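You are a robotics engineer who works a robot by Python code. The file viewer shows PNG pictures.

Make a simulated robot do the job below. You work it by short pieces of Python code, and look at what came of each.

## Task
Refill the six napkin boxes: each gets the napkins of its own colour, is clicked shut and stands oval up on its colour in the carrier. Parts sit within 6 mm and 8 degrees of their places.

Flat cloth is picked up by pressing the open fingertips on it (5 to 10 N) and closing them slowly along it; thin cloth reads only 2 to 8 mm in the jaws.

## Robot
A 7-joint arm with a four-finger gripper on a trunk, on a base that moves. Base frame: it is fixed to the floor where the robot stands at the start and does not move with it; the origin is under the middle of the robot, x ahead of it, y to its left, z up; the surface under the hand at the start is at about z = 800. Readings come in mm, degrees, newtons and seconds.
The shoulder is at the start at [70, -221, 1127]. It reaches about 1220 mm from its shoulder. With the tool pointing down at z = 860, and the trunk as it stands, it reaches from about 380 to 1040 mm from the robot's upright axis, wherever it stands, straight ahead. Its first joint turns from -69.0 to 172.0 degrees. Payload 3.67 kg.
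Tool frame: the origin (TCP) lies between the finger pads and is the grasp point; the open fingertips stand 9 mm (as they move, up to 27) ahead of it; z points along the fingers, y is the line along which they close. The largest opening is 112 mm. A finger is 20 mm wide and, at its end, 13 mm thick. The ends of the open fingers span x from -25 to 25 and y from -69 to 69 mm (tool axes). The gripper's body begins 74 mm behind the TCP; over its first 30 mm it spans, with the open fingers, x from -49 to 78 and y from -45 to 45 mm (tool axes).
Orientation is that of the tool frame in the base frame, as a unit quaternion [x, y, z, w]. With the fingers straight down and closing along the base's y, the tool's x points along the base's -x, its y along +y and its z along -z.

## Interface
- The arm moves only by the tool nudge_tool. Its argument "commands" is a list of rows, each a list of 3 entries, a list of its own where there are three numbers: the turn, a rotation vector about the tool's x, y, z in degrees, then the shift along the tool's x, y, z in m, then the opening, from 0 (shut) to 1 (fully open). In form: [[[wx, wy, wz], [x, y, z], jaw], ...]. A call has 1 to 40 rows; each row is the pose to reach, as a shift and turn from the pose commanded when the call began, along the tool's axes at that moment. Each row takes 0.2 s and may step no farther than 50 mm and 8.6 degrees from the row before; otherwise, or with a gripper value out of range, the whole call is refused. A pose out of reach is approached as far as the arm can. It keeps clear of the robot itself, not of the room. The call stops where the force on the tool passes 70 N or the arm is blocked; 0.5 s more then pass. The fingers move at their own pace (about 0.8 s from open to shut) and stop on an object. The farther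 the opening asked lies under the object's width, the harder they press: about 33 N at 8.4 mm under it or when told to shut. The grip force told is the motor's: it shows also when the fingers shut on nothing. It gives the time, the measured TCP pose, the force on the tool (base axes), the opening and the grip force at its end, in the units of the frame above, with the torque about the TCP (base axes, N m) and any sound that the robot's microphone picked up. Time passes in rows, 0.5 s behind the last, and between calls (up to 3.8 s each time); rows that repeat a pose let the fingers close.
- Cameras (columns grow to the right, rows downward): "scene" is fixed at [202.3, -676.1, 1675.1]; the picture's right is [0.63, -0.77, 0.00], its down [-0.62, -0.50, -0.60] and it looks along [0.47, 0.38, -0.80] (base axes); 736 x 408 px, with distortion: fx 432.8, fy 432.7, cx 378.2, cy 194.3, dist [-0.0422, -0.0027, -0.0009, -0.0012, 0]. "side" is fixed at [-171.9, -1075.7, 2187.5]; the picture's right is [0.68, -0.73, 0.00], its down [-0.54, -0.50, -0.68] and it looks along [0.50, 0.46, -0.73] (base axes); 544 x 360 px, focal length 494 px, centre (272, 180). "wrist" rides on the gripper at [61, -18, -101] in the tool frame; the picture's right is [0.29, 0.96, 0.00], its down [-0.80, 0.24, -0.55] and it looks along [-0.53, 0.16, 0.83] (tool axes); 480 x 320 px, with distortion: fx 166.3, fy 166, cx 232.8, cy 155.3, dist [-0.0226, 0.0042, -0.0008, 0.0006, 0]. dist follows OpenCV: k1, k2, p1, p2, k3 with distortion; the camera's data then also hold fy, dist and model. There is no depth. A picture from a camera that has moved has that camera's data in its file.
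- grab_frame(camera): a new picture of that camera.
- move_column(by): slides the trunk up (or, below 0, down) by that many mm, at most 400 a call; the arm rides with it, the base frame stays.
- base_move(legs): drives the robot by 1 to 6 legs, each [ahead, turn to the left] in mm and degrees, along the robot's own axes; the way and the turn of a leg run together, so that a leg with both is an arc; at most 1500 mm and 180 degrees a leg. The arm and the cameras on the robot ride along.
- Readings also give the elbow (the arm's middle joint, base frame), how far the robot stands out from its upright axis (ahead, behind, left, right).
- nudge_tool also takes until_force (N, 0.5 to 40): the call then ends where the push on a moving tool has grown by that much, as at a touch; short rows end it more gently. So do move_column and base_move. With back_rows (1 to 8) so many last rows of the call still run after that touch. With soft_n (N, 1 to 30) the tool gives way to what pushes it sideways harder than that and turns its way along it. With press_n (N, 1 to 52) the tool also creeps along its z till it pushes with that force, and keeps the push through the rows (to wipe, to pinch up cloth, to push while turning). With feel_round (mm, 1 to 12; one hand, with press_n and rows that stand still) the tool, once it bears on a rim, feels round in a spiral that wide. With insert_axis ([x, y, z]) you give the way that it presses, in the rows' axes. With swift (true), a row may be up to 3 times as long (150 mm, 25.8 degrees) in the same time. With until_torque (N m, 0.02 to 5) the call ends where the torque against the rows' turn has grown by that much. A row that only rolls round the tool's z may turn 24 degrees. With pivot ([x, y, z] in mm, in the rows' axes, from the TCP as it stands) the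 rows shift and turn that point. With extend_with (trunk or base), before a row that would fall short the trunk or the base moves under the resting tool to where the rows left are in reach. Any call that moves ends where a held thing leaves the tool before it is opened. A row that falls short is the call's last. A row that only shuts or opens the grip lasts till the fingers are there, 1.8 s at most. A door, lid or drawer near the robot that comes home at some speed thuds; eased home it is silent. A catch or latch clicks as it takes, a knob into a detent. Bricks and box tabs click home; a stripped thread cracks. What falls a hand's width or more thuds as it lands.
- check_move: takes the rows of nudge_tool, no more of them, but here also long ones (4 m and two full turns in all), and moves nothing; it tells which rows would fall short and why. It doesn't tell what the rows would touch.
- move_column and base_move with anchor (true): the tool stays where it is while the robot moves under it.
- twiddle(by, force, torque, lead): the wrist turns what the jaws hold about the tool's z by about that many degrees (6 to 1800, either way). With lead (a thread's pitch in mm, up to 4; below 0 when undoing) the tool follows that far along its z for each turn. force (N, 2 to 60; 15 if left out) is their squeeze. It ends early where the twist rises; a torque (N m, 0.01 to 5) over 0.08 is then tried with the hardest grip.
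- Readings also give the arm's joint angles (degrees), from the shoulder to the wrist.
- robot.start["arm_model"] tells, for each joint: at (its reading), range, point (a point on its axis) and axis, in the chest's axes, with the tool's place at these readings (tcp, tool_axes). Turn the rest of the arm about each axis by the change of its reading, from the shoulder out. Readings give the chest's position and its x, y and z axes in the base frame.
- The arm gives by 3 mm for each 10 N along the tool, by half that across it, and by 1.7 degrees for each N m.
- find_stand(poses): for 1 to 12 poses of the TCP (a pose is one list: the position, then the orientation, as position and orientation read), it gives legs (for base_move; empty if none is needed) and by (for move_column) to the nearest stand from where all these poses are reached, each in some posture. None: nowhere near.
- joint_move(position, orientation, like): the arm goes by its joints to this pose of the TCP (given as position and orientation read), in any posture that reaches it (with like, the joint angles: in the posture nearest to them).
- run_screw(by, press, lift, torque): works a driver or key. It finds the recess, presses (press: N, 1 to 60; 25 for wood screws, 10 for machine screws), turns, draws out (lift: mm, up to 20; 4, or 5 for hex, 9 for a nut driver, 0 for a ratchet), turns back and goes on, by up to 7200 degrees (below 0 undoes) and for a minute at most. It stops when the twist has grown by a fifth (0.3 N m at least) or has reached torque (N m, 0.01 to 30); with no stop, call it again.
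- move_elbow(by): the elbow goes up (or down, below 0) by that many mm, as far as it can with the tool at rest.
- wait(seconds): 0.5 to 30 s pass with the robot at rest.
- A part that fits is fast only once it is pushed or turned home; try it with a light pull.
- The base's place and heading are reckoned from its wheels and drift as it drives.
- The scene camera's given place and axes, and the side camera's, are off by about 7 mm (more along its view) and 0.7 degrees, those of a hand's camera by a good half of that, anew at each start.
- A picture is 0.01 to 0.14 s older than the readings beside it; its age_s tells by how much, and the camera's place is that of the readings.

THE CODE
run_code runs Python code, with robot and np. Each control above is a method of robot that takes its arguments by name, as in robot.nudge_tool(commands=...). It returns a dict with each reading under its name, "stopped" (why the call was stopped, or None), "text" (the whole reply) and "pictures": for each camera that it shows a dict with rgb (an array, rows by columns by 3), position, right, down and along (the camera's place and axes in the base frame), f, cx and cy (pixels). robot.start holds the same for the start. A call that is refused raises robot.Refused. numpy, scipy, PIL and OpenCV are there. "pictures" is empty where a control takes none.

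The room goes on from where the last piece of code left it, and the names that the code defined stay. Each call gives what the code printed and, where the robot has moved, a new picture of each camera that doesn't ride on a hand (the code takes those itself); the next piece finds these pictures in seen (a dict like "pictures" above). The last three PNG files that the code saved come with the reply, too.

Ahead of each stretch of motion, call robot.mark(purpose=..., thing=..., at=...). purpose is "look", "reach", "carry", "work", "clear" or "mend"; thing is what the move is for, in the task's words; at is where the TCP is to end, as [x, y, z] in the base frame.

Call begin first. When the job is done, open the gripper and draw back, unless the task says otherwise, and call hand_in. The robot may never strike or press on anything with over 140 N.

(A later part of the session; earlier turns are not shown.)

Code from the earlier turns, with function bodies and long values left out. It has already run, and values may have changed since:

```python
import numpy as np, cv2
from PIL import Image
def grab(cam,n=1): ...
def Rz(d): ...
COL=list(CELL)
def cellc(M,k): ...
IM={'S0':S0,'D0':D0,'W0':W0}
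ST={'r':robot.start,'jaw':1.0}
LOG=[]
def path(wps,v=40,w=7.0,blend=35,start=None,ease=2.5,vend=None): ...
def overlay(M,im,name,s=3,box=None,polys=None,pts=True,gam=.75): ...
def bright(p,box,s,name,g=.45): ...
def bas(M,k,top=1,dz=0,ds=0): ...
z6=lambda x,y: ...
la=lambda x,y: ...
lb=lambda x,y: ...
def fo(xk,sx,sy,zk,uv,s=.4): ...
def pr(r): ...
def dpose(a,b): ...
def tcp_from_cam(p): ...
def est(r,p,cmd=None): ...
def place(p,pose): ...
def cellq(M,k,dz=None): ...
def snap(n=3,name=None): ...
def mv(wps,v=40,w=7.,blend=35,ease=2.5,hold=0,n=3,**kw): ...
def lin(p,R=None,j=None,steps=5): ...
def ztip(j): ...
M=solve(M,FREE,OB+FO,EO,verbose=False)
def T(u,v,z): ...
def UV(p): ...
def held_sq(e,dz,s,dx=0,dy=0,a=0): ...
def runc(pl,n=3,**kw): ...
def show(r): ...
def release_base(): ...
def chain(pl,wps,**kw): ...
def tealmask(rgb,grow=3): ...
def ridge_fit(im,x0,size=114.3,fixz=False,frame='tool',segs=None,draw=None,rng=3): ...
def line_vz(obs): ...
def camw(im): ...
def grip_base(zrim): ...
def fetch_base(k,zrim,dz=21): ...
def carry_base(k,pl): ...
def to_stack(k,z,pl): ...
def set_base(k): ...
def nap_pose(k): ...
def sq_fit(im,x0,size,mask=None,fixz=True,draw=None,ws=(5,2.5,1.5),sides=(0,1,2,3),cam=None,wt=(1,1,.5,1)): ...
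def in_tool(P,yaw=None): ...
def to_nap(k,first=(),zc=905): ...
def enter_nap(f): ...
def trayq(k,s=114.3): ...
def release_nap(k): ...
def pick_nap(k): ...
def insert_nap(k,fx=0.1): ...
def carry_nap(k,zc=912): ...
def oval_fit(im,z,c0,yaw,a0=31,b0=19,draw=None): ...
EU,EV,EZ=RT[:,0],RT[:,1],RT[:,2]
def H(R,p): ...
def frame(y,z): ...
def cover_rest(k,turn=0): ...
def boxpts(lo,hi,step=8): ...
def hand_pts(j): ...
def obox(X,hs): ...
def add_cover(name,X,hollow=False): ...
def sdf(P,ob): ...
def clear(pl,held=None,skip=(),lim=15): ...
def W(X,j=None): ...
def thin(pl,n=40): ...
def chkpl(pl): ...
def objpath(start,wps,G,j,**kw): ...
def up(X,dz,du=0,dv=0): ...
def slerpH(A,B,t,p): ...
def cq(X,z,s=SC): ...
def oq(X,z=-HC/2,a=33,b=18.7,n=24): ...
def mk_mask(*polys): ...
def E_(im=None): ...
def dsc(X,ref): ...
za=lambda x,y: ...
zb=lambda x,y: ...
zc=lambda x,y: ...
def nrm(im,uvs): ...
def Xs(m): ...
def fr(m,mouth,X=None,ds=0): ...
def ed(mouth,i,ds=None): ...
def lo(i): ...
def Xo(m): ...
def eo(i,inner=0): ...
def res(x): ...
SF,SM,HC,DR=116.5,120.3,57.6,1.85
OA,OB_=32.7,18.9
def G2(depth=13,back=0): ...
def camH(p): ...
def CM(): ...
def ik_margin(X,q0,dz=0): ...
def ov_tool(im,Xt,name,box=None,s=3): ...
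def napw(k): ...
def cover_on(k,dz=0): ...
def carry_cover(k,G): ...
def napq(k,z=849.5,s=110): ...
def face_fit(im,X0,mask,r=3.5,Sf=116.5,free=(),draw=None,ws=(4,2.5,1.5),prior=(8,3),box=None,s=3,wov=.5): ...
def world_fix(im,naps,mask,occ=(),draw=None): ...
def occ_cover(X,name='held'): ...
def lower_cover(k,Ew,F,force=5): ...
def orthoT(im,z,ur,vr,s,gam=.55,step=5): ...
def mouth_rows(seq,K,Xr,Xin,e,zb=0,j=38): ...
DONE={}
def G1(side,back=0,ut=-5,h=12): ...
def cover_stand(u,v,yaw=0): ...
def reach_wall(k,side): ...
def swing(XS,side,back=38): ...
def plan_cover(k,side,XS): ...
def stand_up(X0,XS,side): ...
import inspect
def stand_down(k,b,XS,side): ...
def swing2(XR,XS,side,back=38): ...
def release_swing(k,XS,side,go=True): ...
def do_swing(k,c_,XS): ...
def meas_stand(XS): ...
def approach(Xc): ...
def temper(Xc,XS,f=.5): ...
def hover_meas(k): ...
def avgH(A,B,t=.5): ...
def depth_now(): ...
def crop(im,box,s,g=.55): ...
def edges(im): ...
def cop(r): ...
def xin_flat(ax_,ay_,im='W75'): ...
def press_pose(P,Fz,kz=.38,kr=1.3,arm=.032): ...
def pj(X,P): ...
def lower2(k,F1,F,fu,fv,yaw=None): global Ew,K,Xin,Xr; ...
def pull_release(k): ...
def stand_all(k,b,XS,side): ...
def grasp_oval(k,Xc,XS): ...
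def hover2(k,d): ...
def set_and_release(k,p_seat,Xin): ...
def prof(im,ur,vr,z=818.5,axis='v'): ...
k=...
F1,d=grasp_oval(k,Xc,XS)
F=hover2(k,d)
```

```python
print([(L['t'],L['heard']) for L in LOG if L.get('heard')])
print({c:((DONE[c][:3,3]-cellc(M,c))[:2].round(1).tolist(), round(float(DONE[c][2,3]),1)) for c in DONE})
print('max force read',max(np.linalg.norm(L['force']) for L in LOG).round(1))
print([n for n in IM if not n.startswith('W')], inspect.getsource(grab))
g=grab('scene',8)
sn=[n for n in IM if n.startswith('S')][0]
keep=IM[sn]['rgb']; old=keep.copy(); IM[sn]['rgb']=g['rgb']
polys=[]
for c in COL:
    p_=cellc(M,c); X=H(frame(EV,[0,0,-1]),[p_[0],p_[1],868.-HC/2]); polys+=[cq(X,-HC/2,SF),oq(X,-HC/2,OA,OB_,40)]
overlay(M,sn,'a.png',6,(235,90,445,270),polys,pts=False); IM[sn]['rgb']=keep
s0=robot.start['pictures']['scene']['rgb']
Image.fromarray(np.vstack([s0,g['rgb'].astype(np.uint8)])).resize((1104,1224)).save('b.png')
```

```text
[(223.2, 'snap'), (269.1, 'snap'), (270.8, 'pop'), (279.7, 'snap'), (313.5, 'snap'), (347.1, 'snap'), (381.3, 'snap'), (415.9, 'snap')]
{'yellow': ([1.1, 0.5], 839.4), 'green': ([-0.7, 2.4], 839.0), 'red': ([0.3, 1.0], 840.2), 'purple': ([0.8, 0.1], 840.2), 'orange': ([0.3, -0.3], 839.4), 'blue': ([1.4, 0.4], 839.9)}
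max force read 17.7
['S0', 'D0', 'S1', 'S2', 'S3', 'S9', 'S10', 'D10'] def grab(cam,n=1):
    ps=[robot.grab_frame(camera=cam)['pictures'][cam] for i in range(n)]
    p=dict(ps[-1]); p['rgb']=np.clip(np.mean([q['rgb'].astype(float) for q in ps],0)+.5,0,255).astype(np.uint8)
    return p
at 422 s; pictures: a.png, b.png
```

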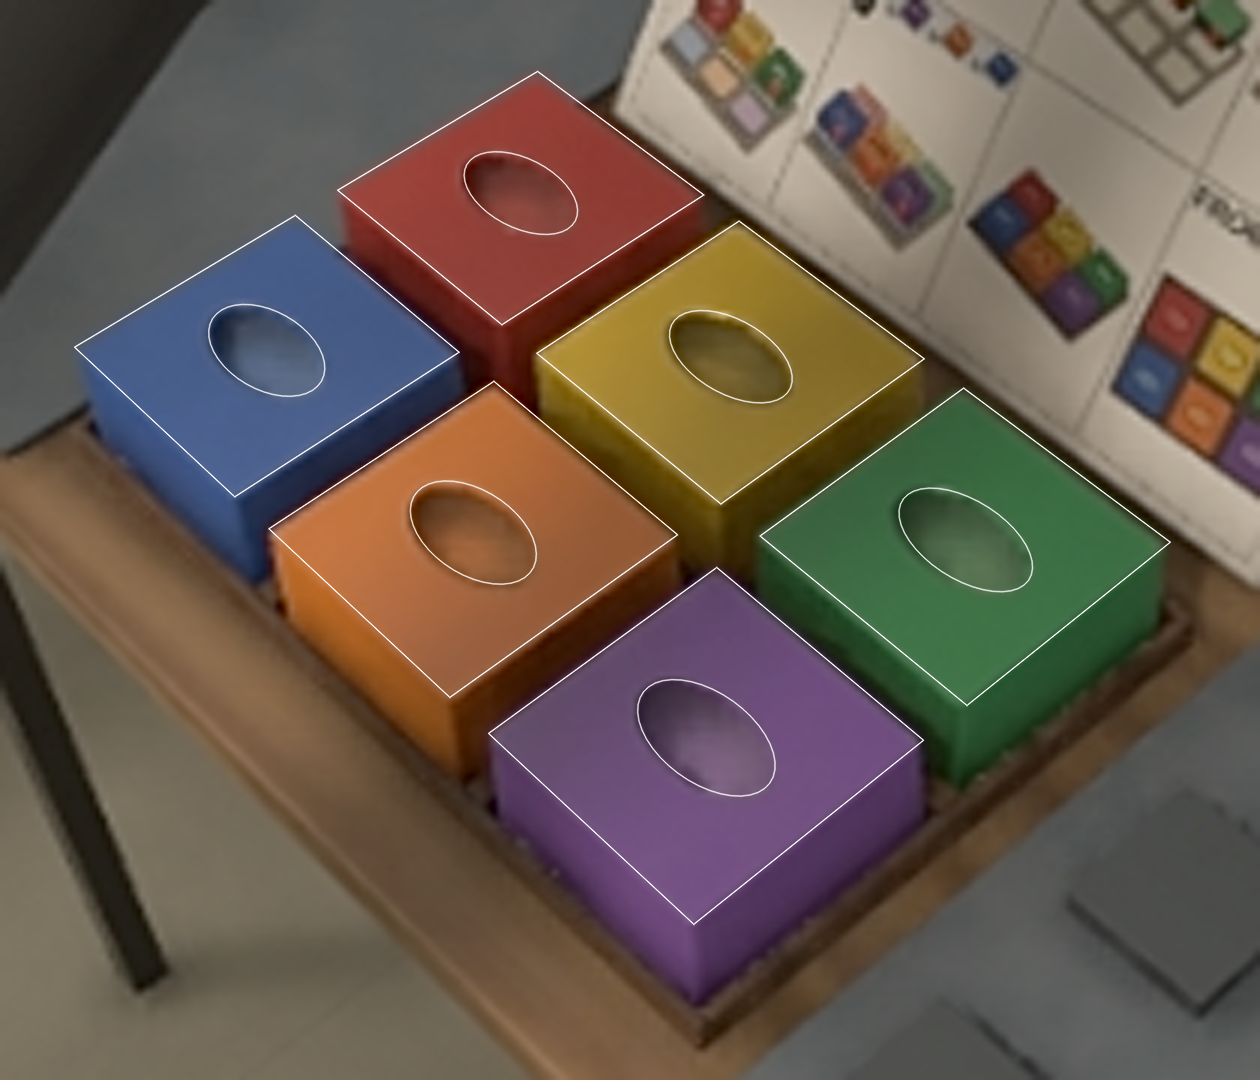

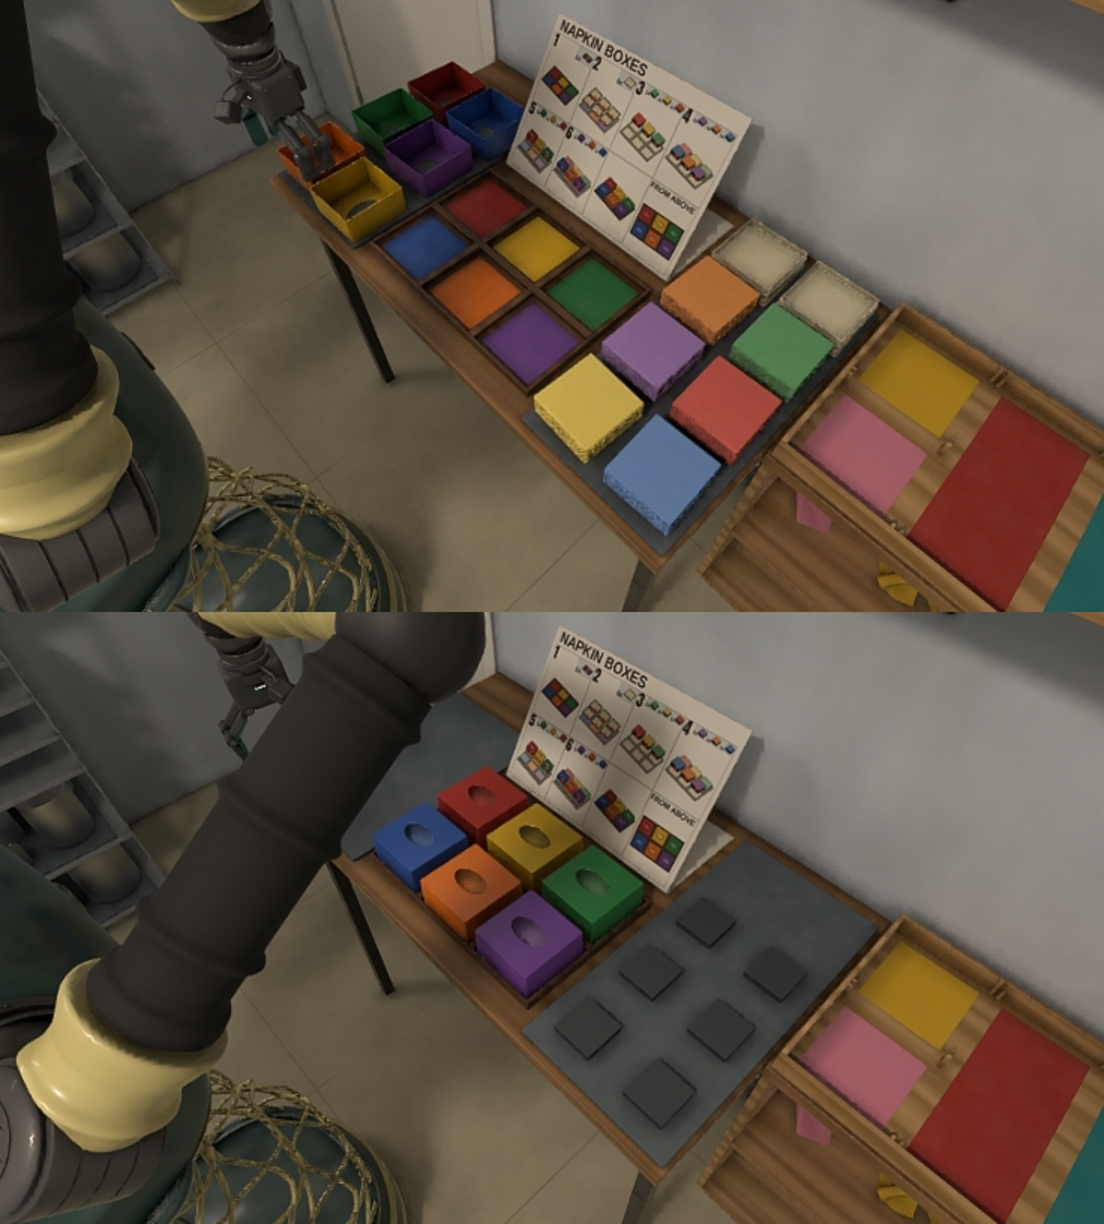

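Request:
hand_in()

```text
Handed in.
```

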